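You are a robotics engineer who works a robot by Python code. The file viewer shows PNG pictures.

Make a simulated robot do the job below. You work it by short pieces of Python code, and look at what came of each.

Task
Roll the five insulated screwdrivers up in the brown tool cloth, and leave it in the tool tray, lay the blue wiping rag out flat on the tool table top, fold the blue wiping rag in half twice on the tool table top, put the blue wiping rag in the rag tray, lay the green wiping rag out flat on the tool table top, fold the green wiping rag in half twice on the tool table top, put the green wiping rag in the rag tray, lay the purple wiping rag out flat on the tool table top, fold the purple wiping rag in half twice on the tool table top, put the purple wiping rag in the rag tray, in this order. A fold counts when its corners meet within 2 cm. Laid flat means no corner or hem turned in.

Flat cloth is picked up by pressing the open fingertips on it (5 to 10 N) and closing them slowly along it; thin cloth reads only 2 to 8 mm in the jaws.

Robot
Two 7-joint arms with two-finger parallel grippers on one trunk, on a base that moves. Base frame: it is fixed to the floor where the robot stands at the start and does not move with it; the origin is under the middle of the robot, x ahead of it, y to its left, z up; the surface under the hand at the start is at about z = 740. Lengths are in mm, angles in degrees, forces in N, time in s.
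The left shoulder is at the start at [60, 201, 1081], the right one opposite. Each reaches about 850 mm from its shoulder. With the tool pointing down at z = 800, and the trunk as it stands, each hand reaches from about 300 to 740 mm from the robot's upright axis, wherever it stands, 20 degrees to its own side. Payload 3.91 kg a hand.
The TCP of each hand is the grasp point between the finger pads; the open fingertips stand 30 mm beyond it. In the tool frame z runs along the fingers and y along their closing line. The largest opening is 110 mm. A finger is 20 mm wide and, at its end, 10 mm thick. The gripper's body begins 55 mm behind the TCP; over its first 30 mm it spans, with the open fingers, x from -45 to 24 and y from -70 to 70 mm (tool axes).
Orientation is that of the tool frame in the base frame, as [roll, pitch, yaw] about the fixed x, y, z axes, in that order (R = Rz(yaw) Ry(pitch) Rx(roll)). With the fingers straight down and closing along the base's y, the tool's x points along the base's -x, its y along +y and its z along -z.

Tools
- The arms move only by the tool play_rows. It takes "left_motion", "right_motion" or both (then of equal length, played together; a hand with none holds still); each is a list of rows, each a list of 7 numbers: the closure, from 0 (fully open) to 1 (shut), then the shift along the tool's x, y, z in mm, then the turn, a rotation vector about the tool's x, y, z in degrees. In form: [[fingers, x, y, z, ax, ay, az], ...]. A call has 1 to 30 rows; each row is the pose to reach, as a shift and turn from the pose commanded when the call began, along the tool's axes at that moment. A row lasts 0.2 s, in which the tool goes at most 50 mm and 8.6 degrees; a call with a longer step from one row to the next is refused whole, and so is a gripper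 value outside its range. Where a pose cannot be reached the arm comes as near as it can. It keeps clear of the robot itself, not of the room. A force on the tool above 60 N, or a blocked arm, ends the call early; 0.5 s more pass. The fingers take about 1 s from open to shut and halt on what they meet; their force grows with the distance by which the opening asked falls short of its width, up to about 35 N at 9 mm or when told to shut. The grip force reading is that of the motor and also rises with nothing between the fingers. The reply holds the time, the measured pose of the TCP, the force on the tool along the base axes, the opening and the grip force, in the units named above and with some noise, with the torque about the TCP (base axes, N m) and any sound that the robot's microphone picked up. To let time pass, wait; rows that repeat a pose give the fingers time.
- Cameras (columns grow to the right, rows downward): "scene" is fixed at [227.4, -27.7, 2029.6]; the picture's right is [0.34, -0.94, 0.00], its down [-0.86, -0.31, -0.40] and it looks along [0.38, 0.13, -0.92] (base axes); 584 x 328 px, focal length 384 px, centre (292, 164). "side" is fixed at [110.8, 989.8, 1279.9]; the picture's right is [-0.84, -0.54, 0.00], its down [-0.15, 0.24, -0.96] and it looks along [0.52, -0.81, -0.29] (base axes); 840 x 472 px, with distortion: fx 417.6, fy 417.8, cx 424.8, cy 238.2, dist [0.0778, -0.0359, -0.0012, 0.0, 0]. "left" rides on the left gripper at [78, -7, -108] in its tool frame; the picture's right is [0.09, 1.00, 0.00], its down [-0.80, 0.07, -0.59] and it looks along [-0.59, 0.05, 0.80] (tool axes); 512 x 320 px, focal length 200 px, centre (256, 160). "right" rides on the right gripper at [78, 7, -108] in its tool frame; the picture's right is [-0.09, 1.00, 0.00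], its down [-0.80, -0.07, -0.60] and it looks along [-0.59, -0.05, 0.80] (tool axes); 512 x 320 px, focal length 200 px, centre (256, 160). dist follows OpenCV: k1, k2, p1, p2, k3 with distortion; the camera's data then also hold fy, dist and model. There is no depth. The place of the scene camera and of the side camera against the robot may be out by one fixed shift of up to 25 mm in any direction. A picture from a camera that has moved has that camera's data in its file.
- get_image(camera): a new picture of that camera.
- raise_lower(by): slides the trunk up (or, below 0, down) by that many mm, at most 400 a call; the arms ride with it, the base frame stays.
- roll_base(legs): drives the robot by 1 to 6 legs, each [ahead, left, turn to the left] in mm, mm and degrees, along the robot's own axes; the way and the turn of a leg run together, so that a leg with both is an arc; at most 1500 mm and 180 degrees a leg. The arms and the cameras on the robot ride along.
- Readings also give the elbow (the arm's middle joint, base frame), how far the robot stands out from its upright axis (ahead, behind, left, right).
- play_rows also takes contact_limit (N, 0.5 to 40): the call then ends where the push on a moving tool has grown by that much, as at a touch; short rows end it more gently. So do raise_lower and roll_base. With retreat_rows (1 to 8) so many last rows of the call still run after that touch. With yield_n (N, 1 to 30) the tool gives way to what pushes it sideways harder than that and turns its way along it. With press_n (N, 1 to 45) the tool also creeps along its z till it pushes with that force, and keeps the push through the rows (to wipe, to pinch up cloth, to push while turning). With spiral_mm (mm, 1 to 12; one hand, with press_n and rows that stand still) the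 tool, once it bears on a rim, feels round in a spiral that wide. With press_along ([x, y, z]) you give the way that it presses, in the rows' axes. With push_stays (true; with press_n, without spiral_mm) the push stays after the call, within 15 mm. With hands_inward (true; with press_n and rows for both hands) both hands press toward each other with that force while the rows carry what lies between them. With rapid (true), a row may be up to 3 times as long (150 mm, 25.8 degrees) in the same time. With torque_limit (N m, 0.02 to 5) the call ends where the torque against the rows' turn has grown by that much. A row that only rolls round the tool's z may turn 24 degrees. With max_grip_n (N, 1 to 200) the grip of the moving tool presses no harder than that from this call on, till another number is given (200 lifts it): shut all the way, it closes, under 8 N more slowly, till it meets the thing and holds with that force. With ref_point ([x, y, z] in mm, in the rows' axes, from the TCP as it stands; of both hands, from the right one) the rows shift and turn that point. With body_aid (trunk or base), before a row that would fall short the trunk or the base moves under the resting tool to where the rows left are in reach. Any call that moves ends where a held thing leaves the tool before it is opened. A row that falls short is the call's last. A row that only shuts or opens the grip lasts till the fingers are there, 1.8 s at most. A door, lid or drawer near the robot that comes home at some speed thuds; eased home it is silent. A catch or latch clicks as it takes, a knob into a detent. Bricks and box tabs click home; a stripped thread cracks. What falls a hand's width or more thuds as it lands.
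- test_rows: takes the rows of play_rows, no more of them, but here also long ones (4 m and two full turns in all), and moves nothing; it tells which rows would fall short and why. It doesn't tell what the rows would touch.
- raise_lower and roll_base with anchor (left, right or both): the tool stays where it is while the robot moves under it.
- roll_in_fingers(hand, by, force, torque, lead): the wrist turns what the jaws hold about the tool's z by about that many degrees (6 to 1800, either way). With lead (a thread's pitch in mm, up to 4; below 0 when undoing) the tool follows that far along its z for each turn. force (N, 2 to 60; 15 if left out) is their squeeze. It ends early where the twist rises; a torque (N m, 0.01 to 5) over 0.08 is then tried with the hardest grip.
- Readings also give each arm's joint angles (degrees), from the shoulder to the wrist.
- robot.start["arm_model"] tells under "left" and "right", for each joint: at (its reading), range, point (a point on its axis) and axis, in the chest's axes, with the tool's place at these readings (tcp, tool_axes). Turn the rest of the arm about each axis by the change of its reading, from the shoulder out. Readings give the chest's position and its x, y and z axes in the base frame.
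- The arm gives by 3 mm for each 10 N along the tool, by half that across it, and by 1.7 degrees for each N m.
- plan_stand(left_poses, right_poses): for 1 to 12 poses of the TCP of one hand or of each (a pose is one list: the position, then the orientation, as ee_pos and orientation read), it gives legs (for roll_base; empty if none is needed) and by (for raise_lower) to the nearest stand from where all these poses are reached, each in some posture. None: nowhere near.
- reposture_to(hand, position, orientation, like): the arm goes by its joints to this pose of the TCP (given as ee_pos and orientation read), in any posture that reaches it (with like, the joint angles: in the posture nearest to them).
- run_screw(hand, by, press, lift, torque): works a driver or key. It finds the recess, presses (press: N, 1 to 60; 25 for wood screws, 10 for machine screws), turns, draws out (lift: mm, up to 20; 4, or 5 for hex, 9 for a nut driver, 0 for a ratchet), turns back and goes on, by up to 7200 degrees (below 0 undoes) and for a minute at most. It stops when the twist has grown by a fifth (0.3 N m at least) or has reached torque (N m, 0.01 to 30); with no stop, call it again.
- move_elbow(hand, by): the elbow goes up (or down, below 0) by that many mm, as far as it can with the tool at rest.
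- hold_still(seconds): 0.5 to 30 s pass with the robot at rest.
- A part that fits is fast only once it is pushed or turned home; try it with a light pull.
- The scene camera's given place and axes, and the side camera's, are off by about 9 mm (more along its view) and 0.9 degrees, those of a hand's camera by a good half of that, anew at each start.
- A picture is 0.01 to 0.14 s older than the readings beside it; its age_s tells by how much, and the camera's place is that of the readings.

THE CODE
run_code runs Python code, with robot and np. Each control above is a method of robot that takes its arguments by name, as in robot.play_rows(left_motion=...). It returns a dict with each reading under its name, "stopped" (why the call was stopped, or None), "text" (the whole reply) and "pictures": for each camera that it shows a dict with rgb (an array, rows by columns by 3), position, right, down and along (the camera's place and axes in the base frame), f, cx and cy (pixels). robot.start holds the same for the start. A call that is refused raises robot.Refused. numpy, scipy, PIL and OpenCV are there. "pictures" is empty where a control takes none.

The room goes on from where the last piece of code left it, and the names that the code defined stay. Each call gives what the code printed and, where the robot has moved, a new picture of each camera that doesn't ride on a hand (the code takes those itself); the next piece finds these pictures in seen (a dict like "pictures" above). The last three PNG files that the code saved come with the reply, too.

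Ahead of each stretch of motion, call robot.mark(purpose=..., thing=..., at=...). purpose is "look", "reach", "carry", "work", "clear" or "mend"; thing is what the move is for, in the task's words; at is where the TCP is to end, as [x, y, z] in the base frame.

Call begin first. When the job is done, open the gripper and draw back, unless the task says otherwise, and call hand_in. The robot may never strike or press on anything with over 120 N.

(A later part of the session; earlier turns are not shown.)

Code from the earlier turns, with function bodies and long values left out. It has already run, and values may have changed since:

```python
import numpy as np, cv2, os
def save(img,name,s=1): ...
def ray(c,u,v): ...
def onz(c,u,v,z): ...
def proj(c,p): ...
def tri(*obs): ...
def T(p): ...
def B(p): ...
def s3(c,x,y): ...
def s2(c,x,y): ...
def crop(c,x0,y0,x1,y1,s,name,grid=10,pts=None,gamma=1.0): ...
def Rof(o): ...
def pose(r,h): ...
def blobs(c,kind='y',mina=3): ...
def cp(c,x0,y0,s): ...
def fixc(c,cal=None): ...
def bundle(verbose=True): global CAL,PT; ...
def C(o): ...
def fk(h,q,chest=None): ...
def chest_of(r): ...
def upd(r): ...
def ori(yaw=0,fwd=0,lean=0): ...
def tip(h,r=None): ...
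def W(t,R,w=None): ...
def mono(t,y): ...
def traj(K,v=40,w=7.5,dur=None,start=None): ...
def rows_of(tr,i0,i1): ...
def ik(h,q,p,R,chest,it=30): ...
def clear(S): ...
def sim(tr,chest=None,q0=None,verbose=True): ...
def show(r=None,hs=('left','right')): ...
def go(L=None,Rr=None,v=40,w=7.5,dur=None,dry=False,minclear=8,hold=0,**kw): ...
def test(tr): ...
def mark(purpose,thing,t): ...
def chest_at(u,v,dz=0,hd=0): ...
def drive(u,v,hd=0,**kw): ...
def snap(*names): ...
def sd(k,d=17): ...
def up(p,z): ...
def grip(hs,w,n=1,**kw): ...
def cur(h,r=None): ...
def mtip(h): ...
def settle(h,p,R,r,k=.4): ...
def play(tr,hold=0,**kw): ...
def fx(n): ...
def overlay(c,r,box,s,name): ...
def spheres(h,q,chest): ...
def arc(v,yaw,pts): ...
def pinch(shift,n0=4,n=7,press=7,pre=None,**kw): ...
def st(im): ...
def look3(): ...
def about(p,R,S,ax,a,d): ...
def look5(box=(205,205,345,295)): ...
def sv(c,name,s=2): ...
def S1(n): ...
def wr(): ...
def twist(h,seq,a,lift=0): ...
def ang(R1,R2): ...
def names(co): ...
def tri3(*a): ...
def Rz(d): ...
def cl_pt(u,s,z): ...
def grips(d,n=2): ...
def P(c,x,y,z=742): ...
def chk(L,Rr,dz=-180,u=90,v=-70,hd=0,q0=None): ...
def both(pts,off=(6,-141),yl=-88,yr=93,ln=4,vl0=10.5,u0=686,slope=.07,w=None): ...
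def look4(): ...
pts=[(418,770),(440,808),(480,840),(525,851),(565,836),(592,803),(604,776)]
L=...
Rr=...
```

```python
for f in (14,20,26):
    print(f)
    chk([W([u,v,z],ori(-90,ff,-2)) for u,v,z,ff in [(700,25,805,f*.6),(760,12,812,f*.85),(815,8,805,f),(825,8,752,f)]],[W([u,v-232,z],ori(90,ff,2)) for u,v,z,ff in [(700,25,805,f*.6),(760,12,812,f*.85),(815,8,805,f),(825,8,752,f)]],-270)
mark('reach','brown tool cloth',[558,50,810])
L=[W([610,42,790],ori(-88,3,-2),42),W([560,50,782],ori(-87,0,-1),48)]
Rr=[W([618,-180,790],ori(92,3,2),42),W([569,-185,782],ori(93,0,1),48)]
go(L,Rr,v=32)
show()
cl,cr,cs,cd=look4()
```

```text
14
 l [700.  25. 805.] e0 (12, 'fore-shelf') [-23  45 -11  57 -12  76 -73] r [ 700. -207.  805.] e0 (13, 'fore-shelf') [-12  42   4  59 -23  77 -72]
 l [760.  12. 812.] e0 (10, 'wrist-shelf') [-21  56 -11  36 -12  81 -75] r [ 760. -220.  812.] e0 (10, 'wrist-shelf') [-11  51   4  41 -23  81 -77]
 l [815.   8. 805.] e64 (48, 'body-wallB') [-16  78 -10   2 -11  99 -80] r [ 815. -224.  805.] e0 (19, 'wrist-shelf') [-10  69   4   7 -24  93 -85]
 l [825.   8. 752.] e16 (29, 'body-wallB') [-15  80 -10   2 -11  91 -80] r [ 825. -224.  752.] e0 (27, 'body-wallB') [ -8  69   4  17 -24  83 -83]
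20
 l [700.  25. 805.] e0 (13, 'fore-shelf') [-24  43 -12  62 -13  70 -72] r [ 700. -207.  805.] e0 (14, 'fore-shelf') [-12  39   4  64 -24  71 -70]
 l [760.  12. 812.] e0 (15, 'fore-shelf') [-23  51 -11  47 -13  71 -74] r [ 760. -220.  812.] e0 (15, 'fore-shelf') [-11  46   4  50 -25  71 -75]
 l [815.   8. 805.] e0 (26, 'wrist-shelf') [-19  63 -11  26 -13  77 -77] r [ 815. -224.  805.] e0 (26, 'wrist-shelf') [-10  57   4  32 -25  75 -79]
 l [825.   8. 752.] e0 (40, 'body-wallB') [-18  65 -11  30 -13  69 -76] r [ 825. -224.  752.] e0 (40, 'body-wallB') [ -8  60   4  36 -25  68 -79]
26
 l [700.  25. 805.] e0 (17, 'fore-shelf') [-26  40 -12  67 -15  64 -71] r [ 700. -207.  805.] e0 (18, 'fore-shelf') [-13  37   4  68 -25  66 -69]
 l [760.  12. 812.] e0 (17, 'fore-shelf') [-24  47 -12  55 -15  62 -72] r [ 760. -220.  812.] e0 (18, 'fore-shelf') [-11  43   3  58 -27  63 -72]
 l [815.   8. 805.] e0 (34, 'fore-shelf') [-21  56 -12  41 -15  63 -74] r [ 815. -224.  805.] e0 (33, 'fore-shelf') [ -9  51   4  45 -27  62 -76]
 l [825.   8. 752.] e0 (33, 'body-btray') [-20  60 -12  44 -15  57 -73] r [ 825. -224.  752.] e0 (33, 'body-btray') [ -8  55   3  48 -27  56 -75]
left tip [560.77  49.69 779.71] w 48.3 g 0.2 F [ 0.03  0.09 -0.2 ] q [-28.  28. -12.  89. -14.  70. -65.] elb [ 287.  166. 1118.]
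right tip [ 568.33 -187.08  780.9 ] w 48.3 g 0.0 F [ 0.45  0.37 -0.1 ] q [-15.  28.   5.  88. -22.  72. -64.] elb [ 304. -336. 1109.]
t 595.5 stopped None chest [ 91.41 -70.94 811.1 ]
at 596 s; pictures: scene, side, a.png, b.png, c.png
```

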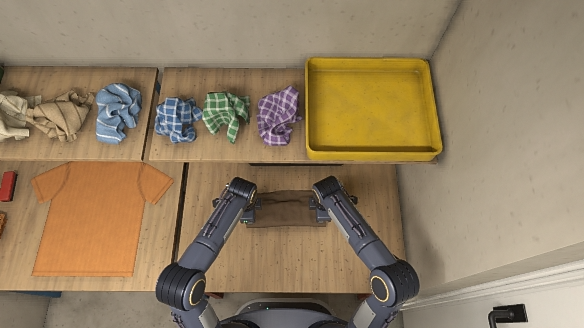

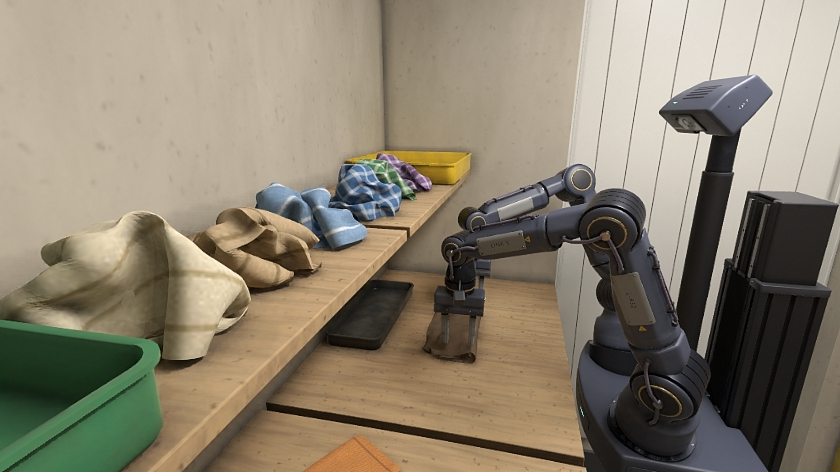

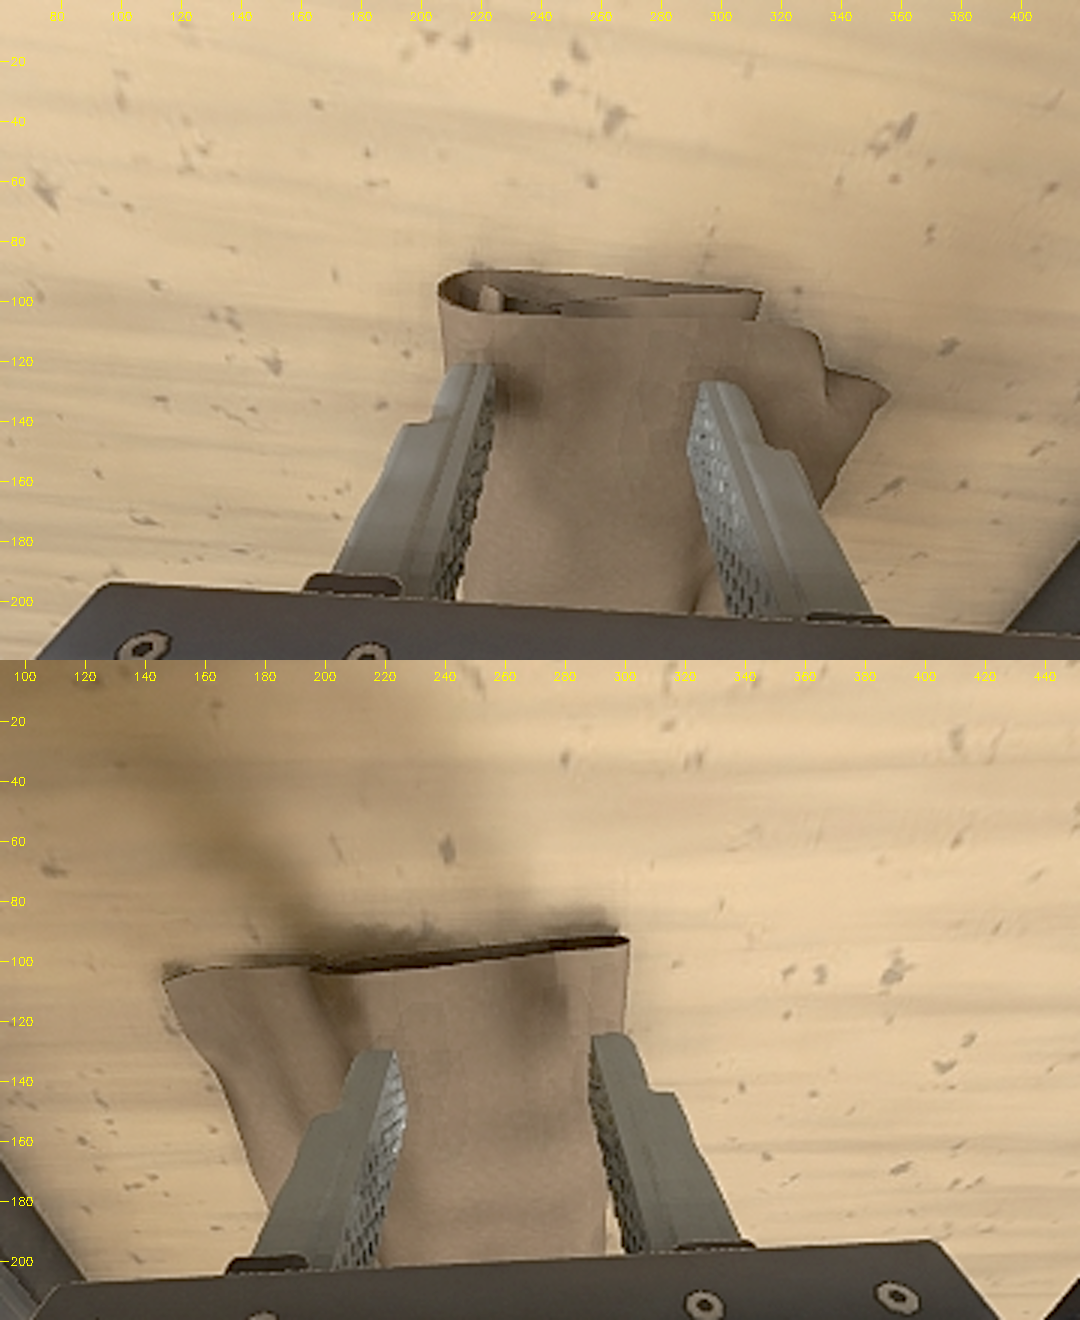

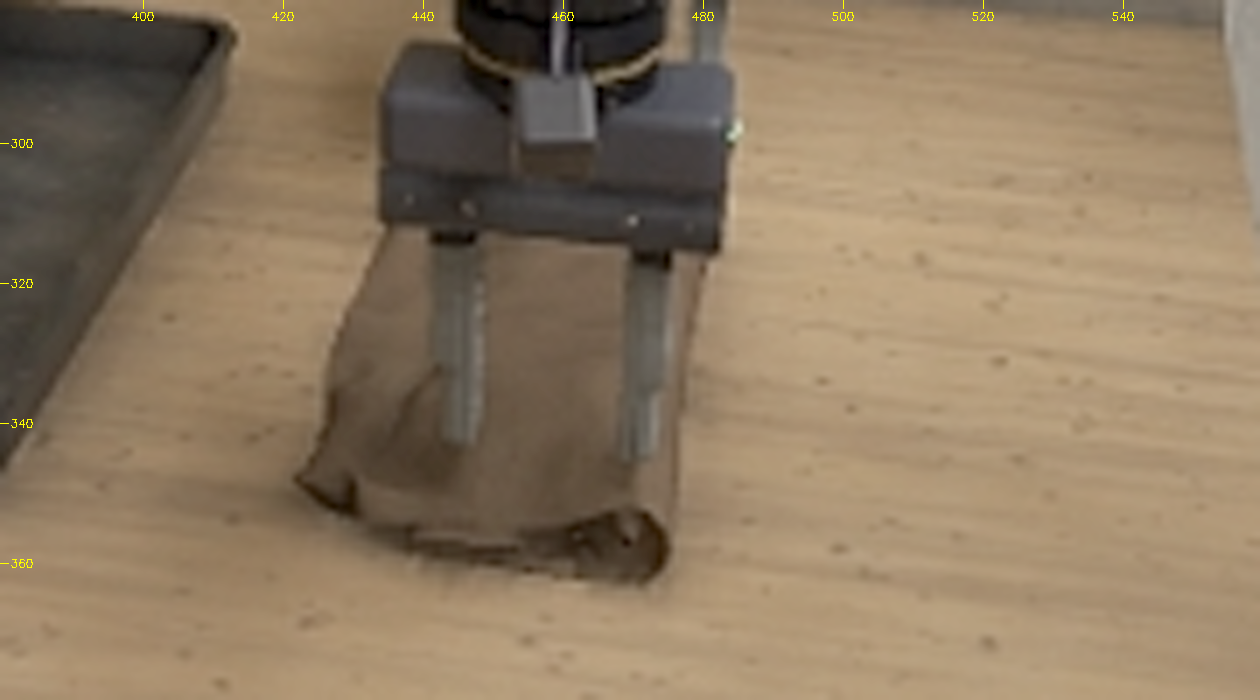

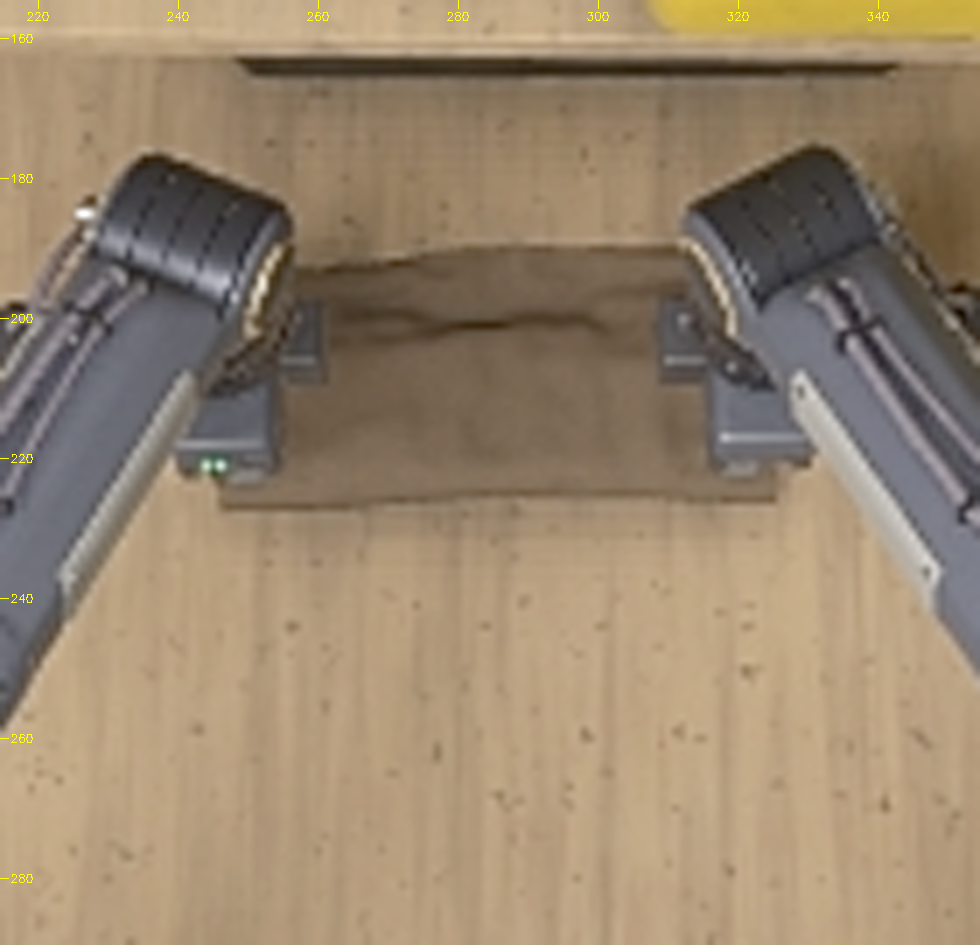

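```python
for nm,xy,z in [('bot near',(215,90),742),('bot mid',(260,92),742),('bot far',(313,97),744),('near side',(206,97),753),('top near',(225,104),765),('top mid',(265,106),755),('top far',(305,107),750)]: print('L',nm,P(cl,*xy,z))
for nm,xy,z in [('bot near',(295,91),742),('bot mid',(250,95),742),('bot far',(197,100),742),('near side',(301,93),750),('top near',(285,96),760),('top mid',(250,100),755),('top far',(210,104),758)]: print('R',nm,P(cr,*xy,z))
crop(cl,190,70,370,160,8,'a.png',grid=10,gamma=.8)
crop(cr,135,70,315,160,8,'b.png',grid=10,gamma=.6)
```

```text
L bot near [524.9  66.9 742. ]
L bot mid [561.6  70.2 742. ]
L bot far [605.4  72.5 744. ]
L near side [519.8  64.4 753. ]
L top near [535.9  65.6 765. ]
L top mid [566.3  64.  755. ]
L top far [599.4  65.5 750. ]
R bot near [ 534.3 -209.5  742. ]
R bot mid [ 572.9 -207.4  742. ]
R bot far [ 619.8 -204.5  742. ]
R near side [ 530.7 -210.4  750. ]
R top near [ 544.9 -211.9  760. ]
R top mid [ 572.5 -207.8  755. ]
R top far [ 604.8 -206.7  758. ]
at 596 s; pictures: a.png, b.png
```

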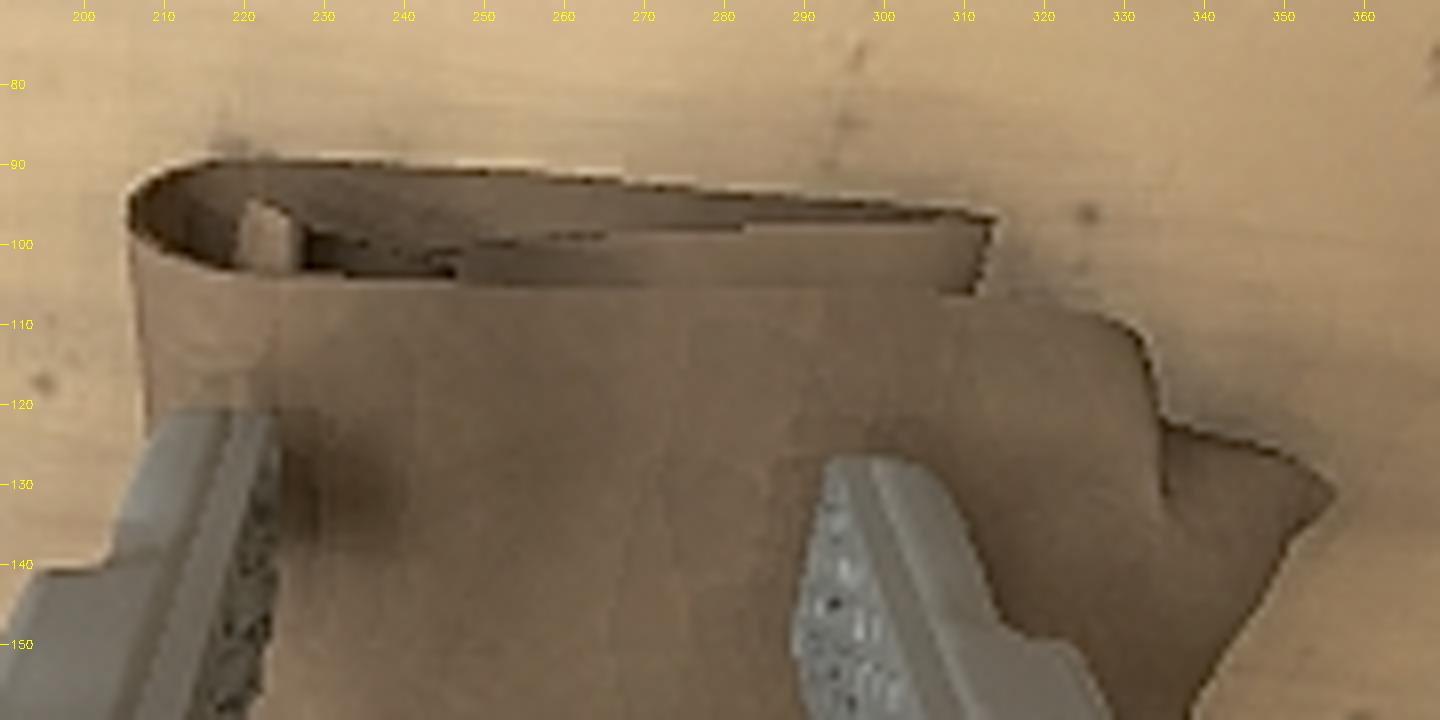

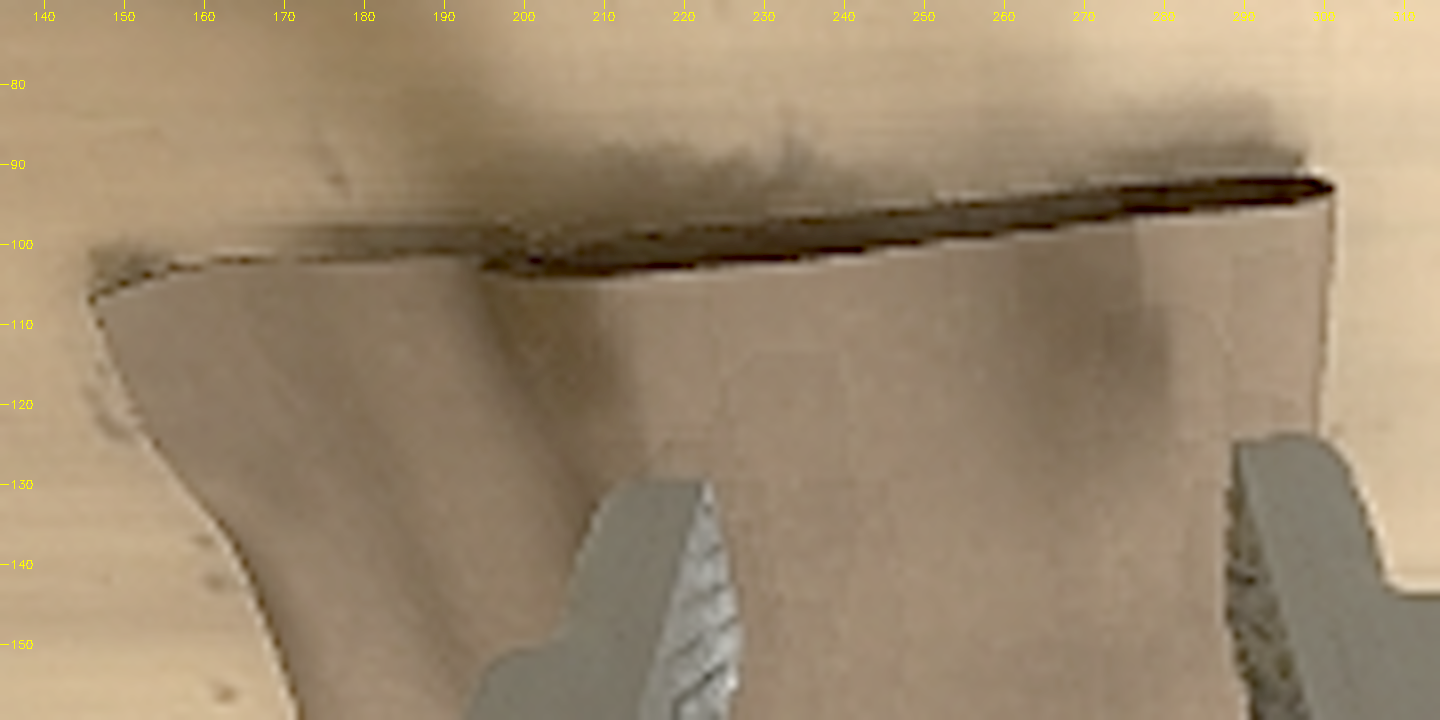

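```python
mark('reach','brown tool cloth',[563,51,775])
go([W([562,51,764],ori(-87,0,0),43),W([562,51,747],ori(-87,0,0),43)],[W([575,-189,764],ori(93,0,0),43),W([575,-189,747],ori(93,0,0),43)],v=14)
show()
cl,cr,cs,cd=look4()
```

```text
left tip [562.53  51.63 746.2 ] w 43.3 g 0.1 F [ 0.4  -0.67  1.8 ] q [-27.  30. -12.  92. -14.  65. -64.] elb [ 300.  159. 1112.]
right tip [ 573.5  -187.75  746.  ] w 43.2 g 0.1 F [0.79 0.14 1.3 ] q [-14.  31.   5.  90. -23.  68. -64.] elb [ 319. -328. 1096.]
t 596.7 stopped None chest [ 91.41 -70.94 811.1 ]
at 597 s; pictures: scene, side, a.png, b.png, c.png
```

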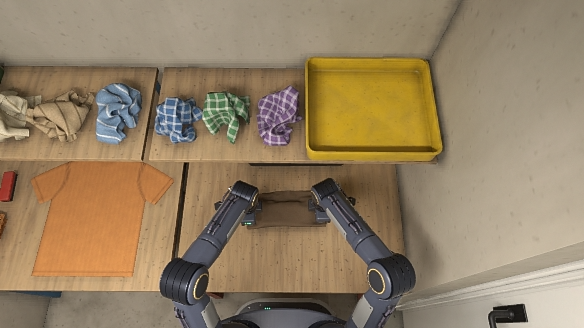

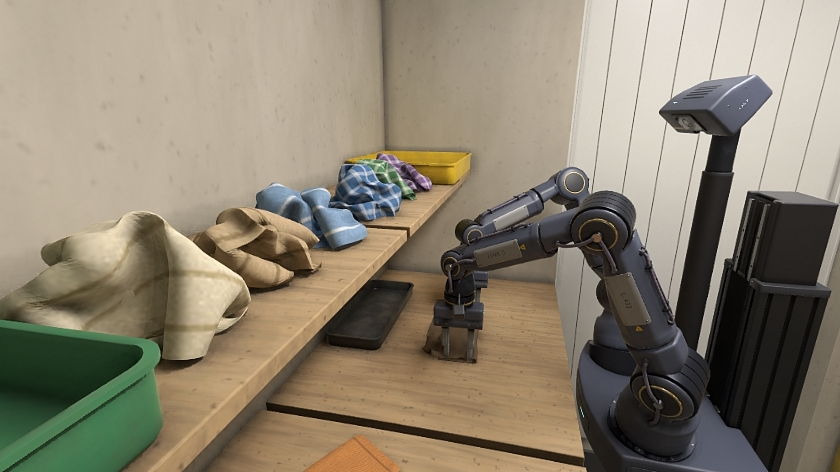

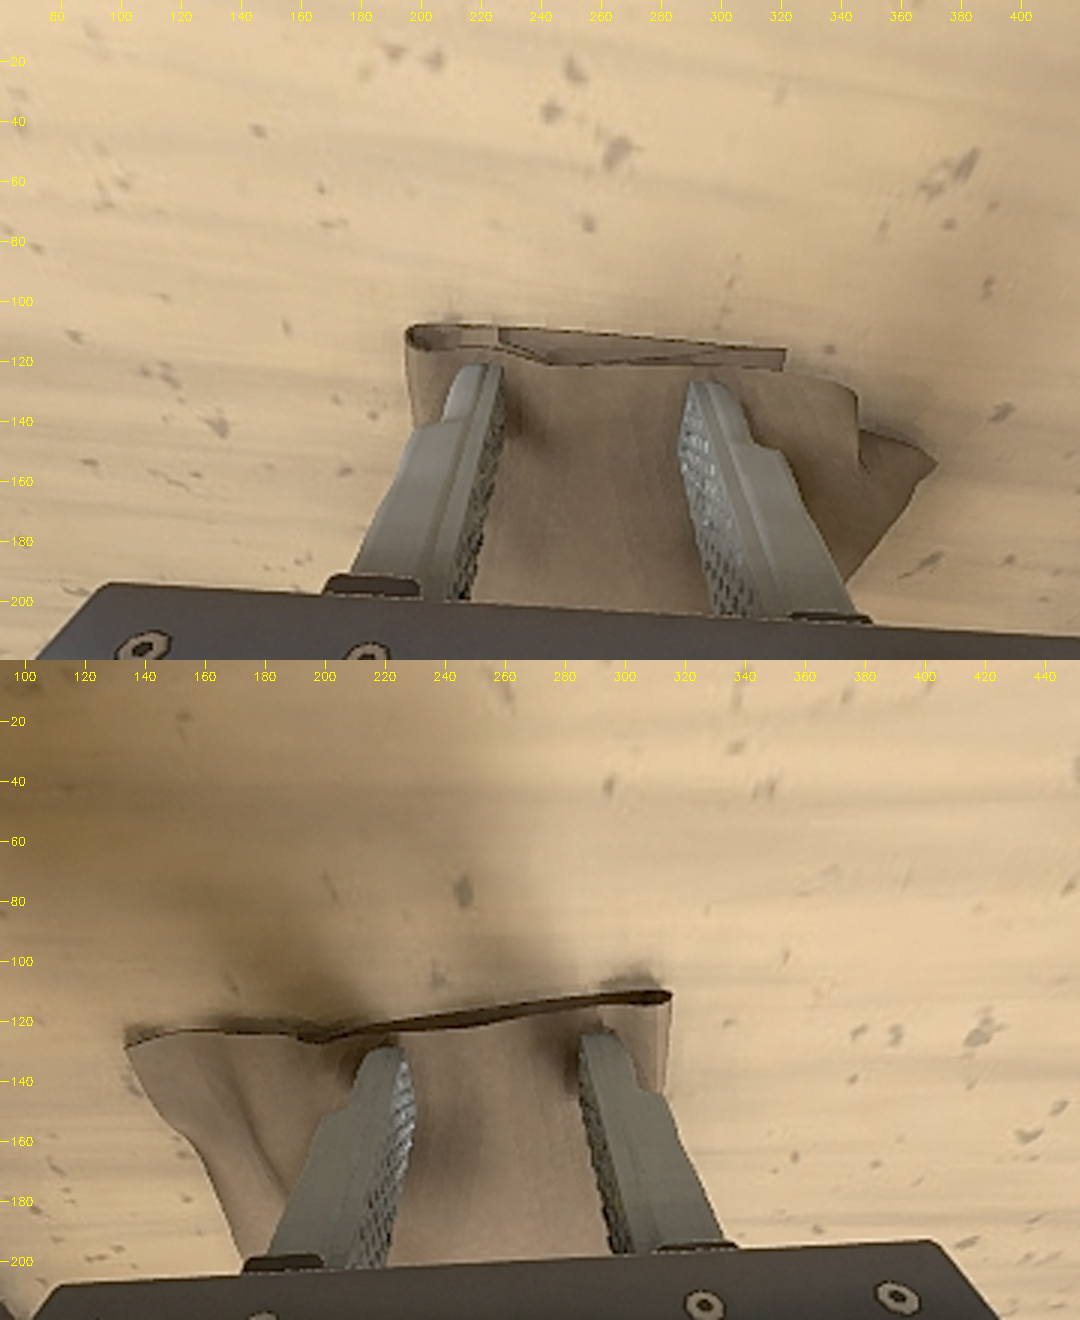

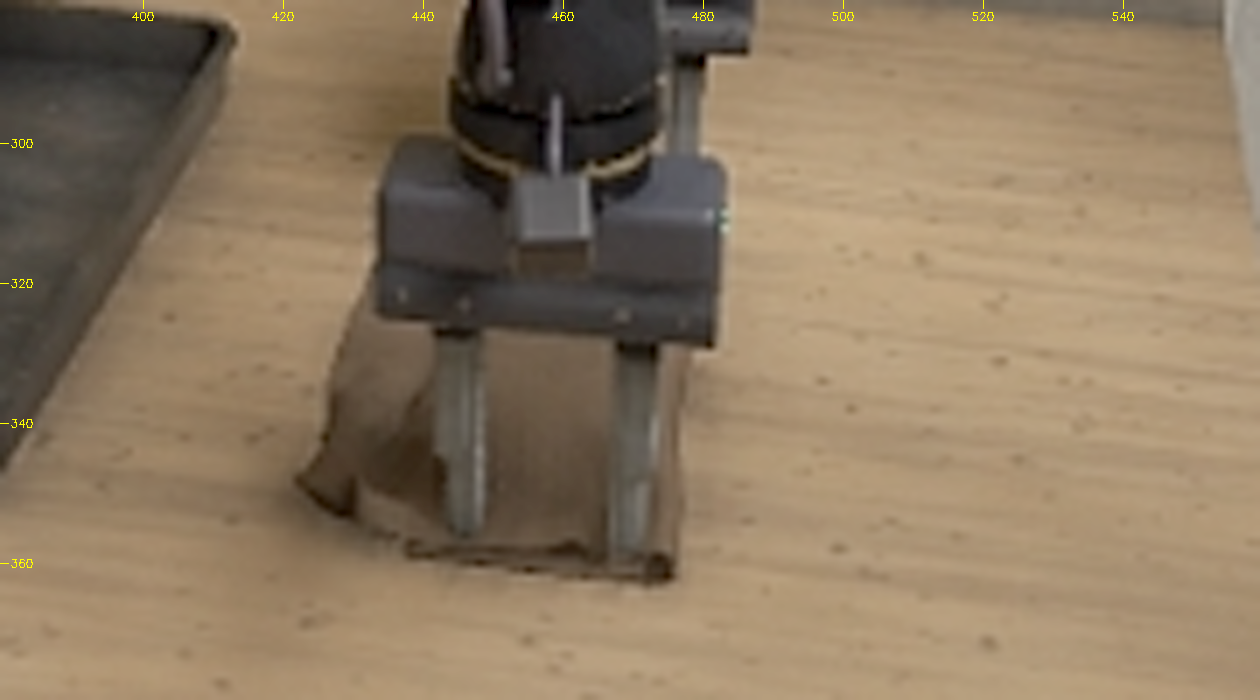

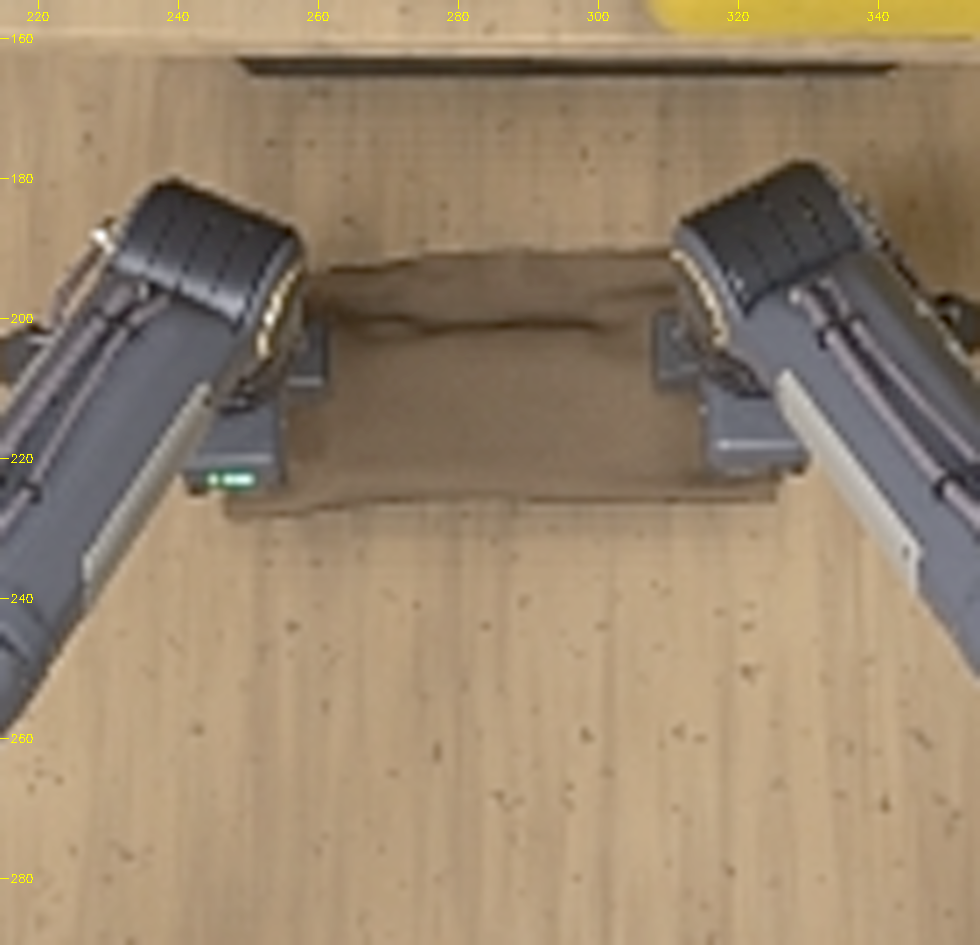

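```python
r=pinch({'left':[0,-5,0],'right':[0,5,0]},n0=4,n=9,press=9)
show()
cl,cr,cs,cd=look4()
```

```text
left tip [562.34  44.94 744.3 ] w 7.6 g 10.5 F [ 0.15  1.01 10.9 ] q [-27.  31. -12.  92. -15.  65. -64.] elb [ 301.  161. 1112.]
right tip [ 573.08 -182.81  743.6 ] w 8.9 g 13.0 F [ 0.   -1.49  8.7 ] q [-14.  32.   5.  90. -23.  67. -63.] elb [ 323. -326. 1099.]
t 604.9 stopped None chest [ 90.36 -71.2  811.6 ]
at 605 s; pictures: scene, side, a.png, b.png, c.png
```

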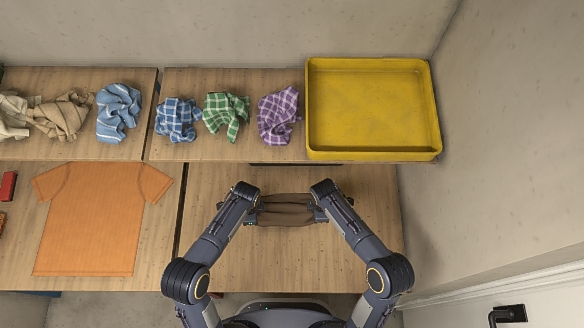

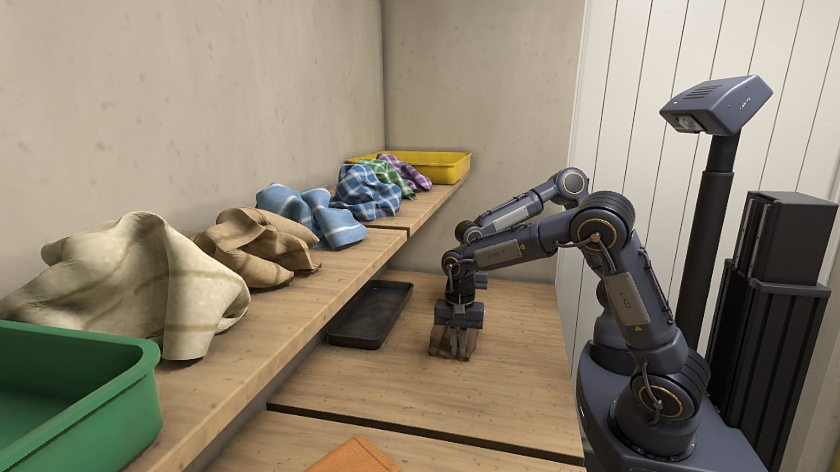

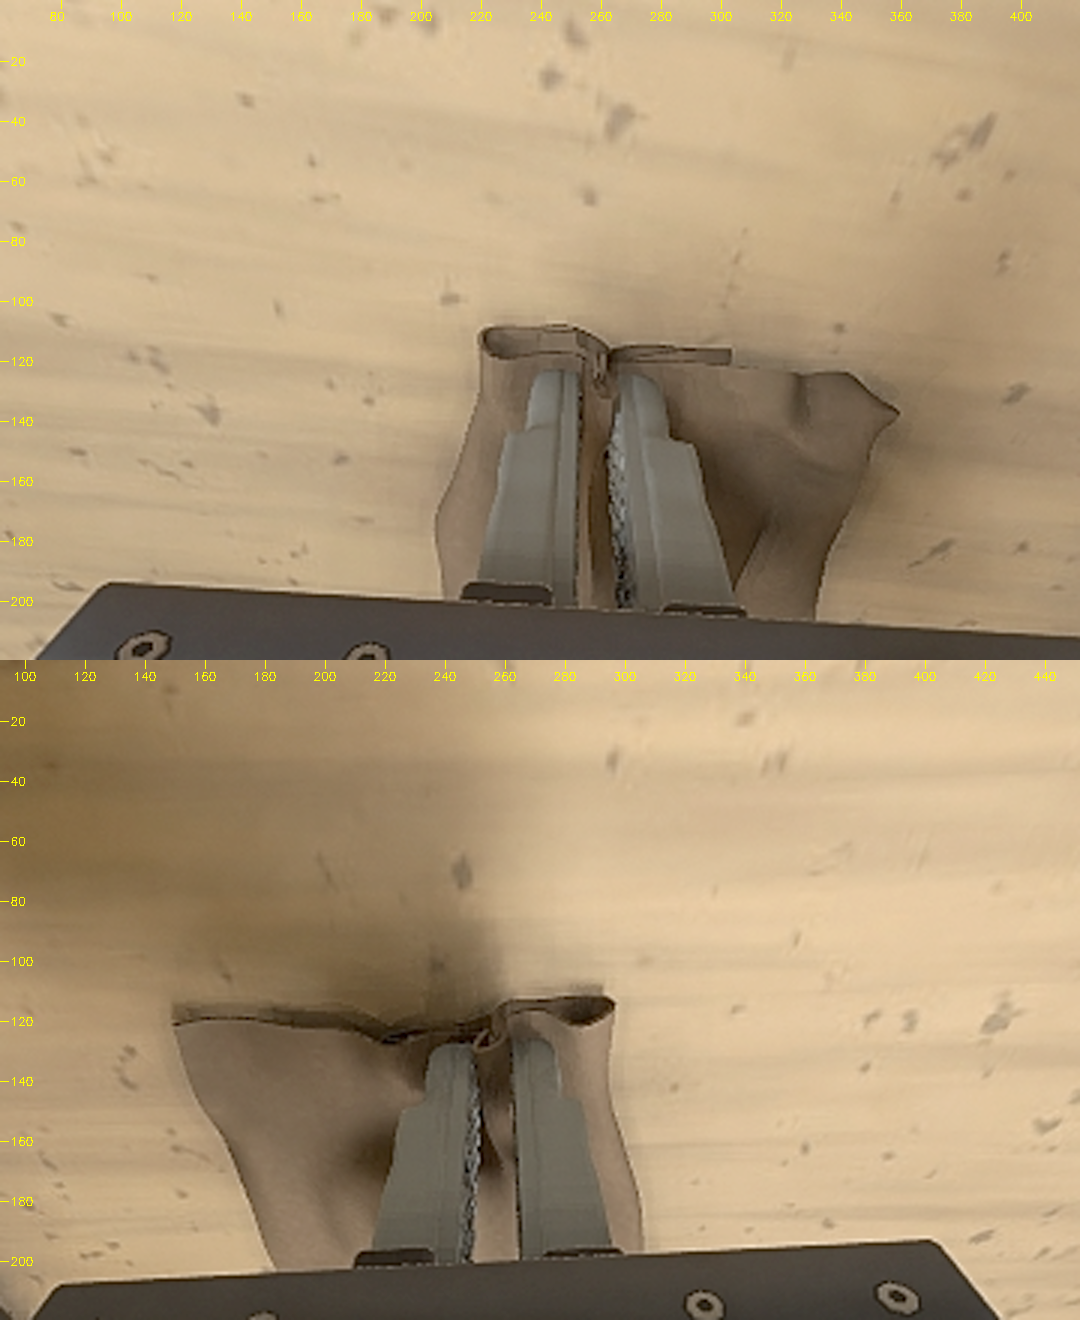

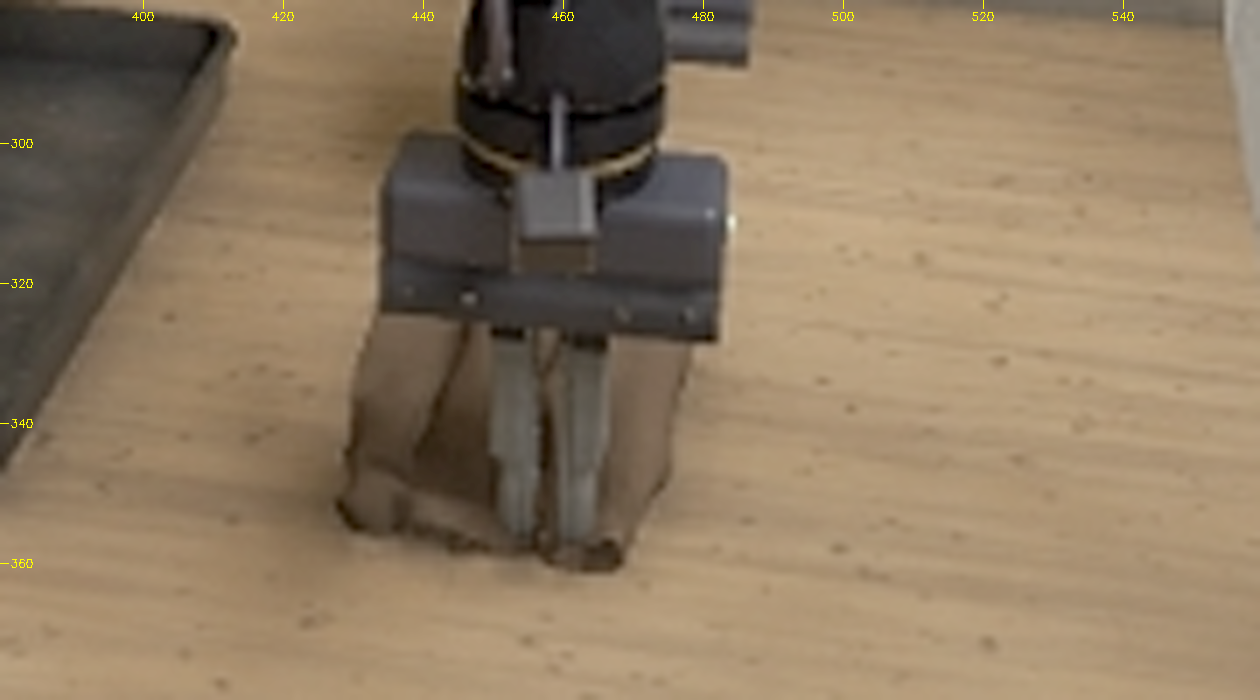

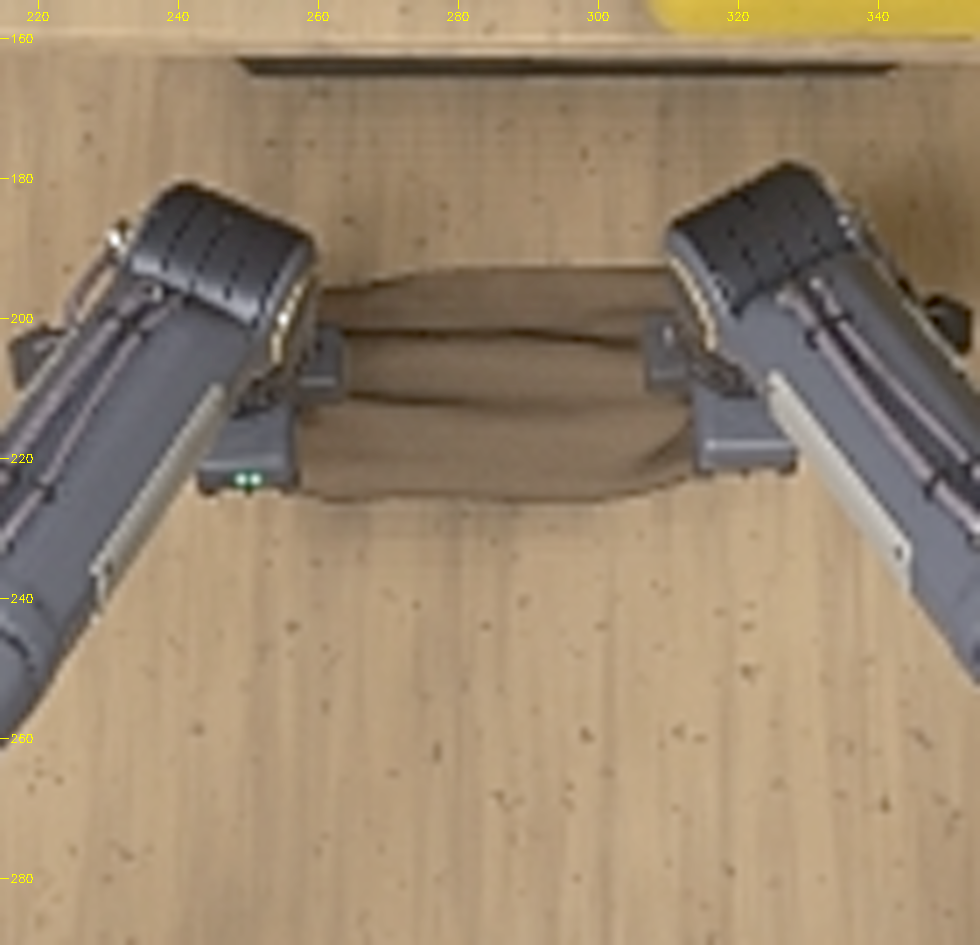

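```python
mark('carry','brown tool cloth',[566,43,805])
go([W([564,43,758],ori(-87,1,0)),W([567,42,775],ori(-87,2,0))],[W([574,-181,758],ori(93,1,0)),W([576,-181,775],ori(93,2,0))],v=8)
upd(robot.hold_still(seconds=0.5))
show()
cl,cr,cs,cd=look4()
```

```text
left tip [566.35  41.87 770.51] w 7.3 g 8.6 F [-0.54 -0.34 -0.8 ] q [-29.  29. -12.  89. -16.  68. -62.] elb [ 293.  160. 1118.]
right tip [ 577.42 -182.18  771.52] w 8.5 g 10.9 F [-0.17  1.02 -0.4 ] q [-16.  29.   5.  88. -23.  70. -64.] elb [ 312. -326. 1103.]
t 607.0 stopped None chest [ 90.81 -71.15 811.5 ]
at 607 s; pictures: scene, side, a.png, b.png, c.png
```

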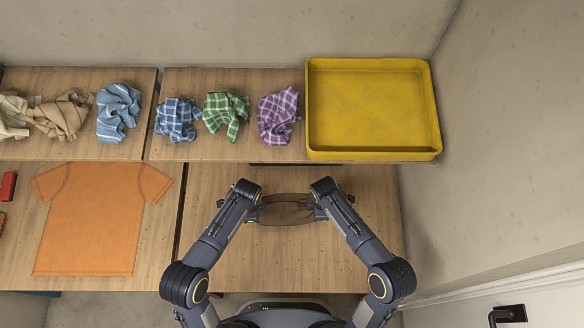

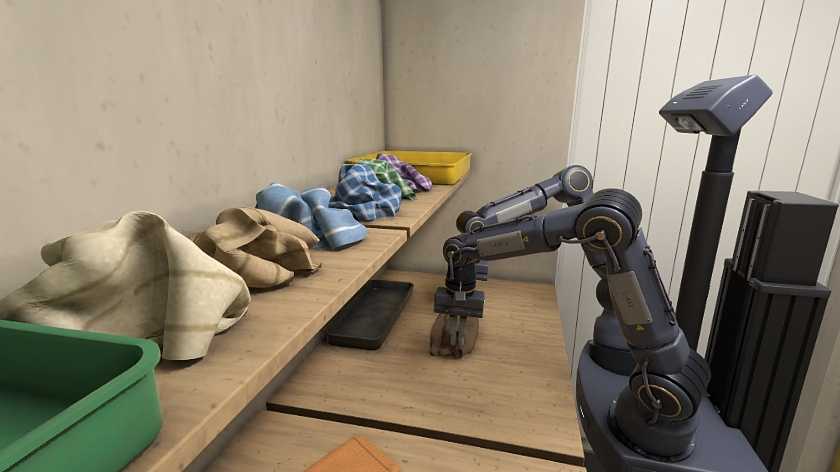

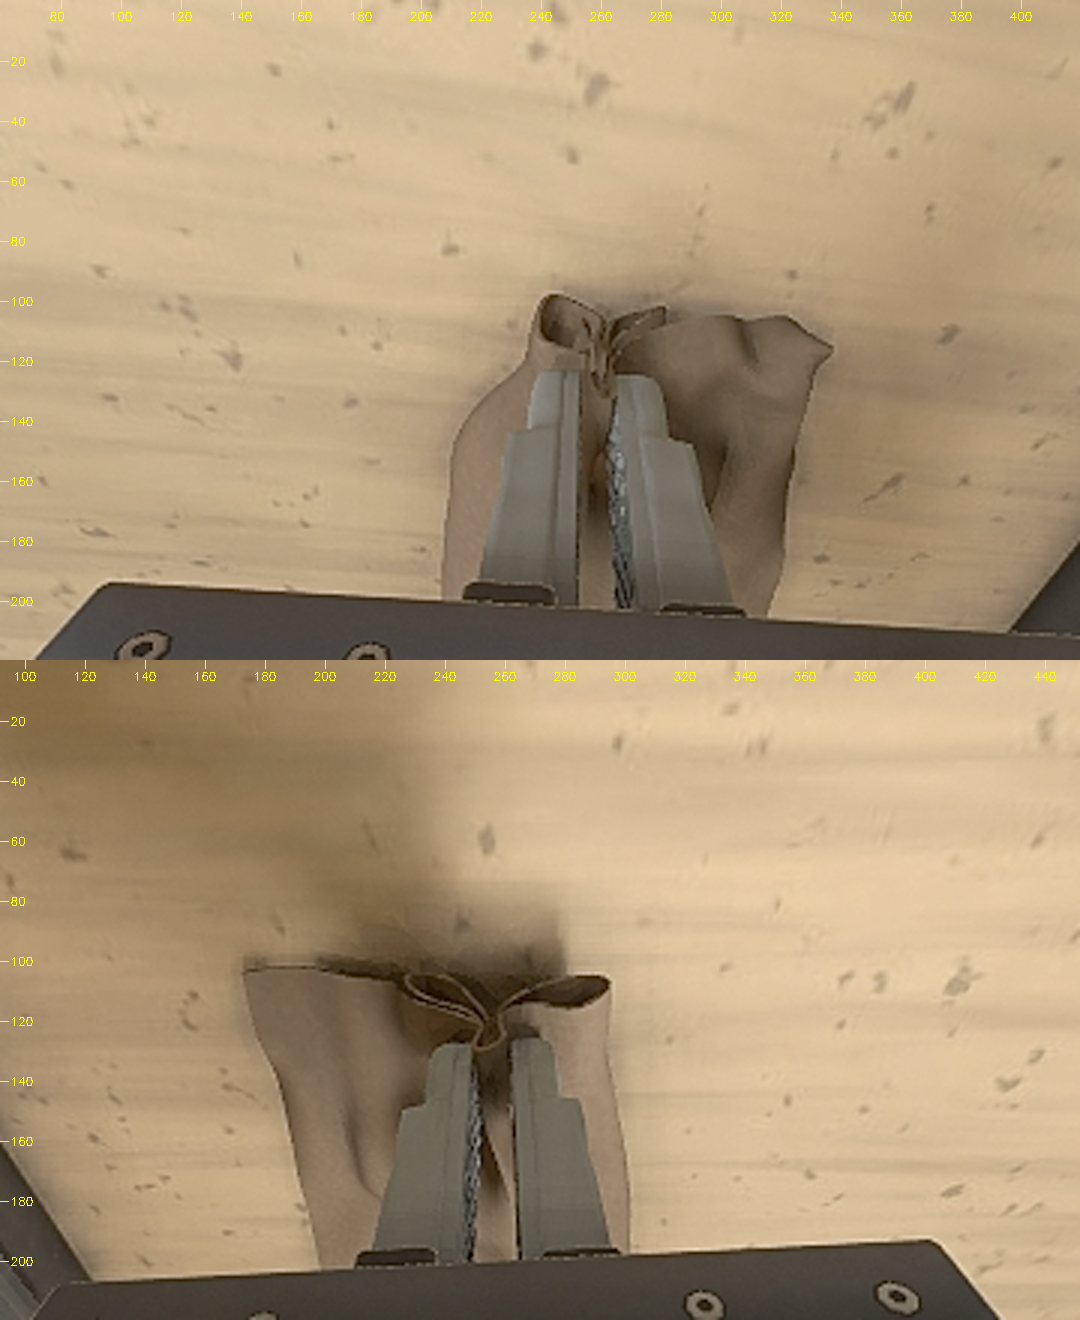

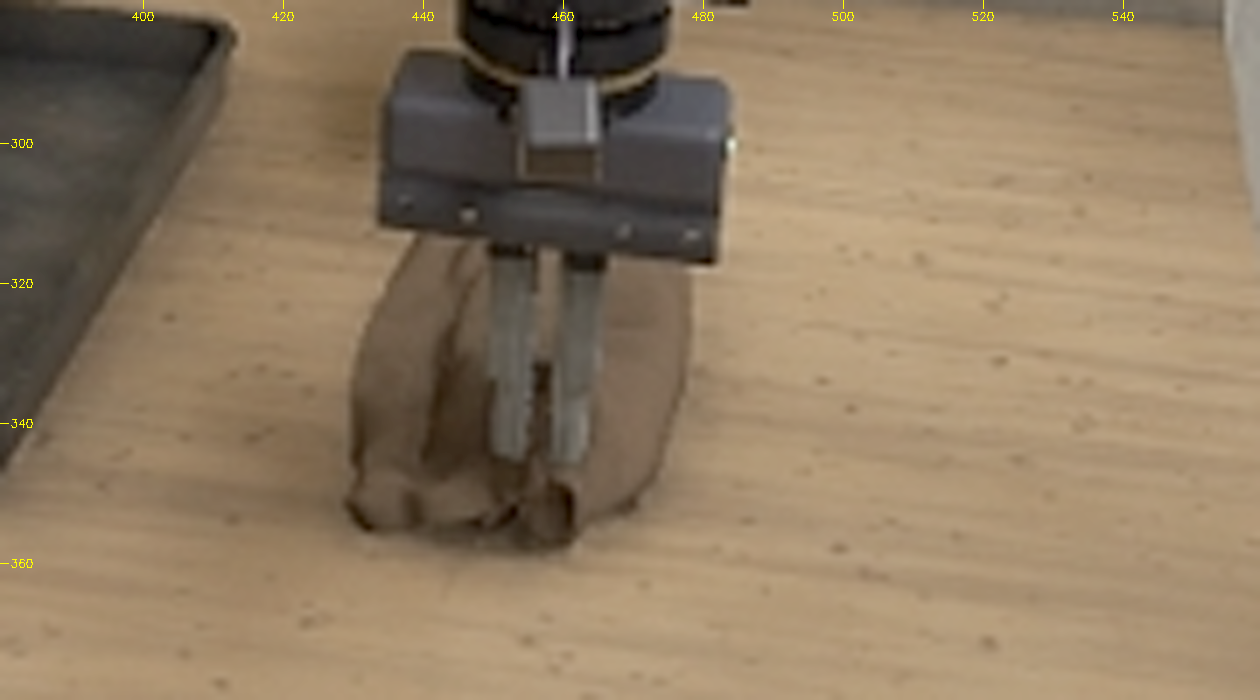

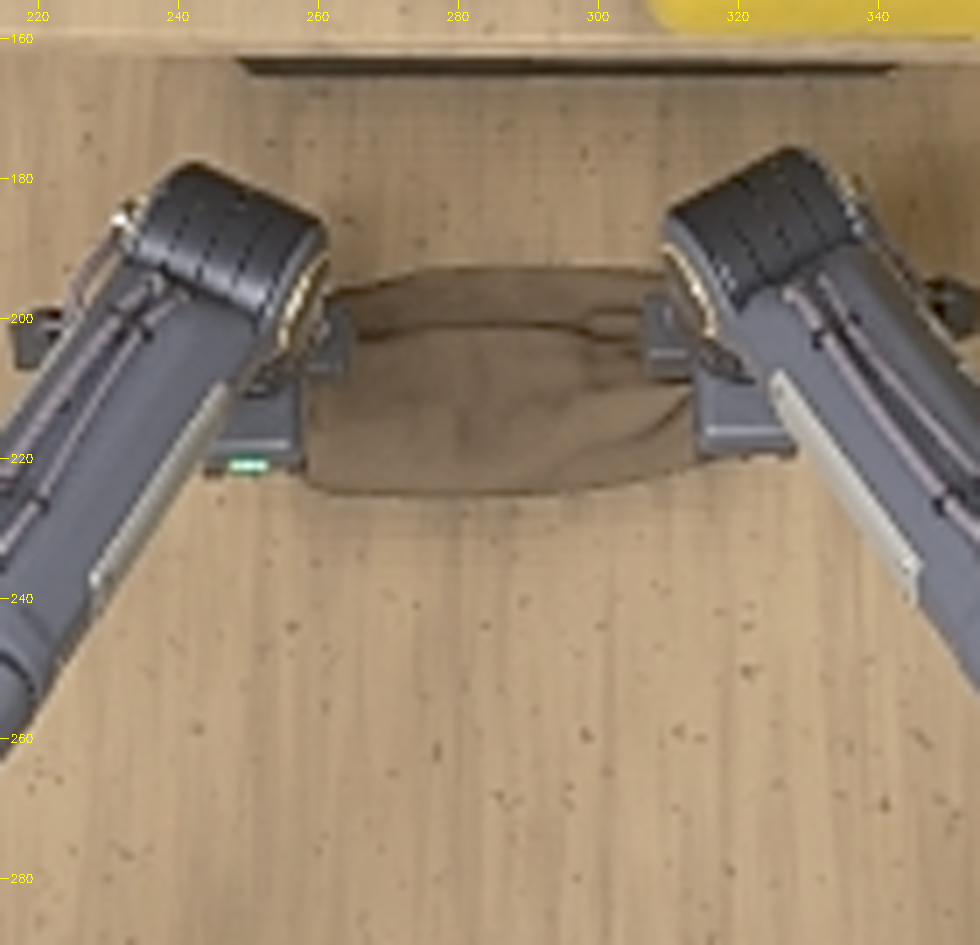

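```python
mark('carry','brown tool cloth',[625,25,845])
L=[W([578,39,795],ori(-88,5,0)),W([625,27,813],ori(-89,13,0))]
Rr=[W([586,-185,795],ori(92,5,0)),W([629,-198,813],ori(91,13,0))]
go(L,Rr,v=13,dry=True);go(L,Rr,v=13)
upd(robot.hold_still(seconds=0.5))
show()
cl,cr,cs,cd=look4()
```

```text
sim left rows 7 clear (21, 'wrist-shelf', 7) ikerr 0.2 q [-31.  30. -11.  81. -19.  65. -63.] elbow [ 295.  150. 1115.]
 sim right rows 7 clear (19, 'wrist-shelf', 7) ikerr 0.2 q [-16.  28.   4.  82. -27.  66. -63.] elbow [ 302. -333. 1107.]
 arms (127, 'wrist/wrist', 0)
left tip [623.73  28.57 812.67] w 7.3 g 7.7 F [-0.44 -0.05 -1.5 ] q [-31.  30. -11.  82. -20.  64. -62.] elb [ 296.  154. 1116.]
right tip [ 629.94 -197.82  808.93] w 8.2 g 10.1 F [-0.2   0.92 -0.9 ] q [-16.  28.   4.  83. -27.  66. -63.] elb [ 302. -332. 1107.]
t 609.6 stopped None chest [ 90.9  -71.18 811.5 ]
at 610 s; pictures: scene, side, a.png, b.png, c.png
```

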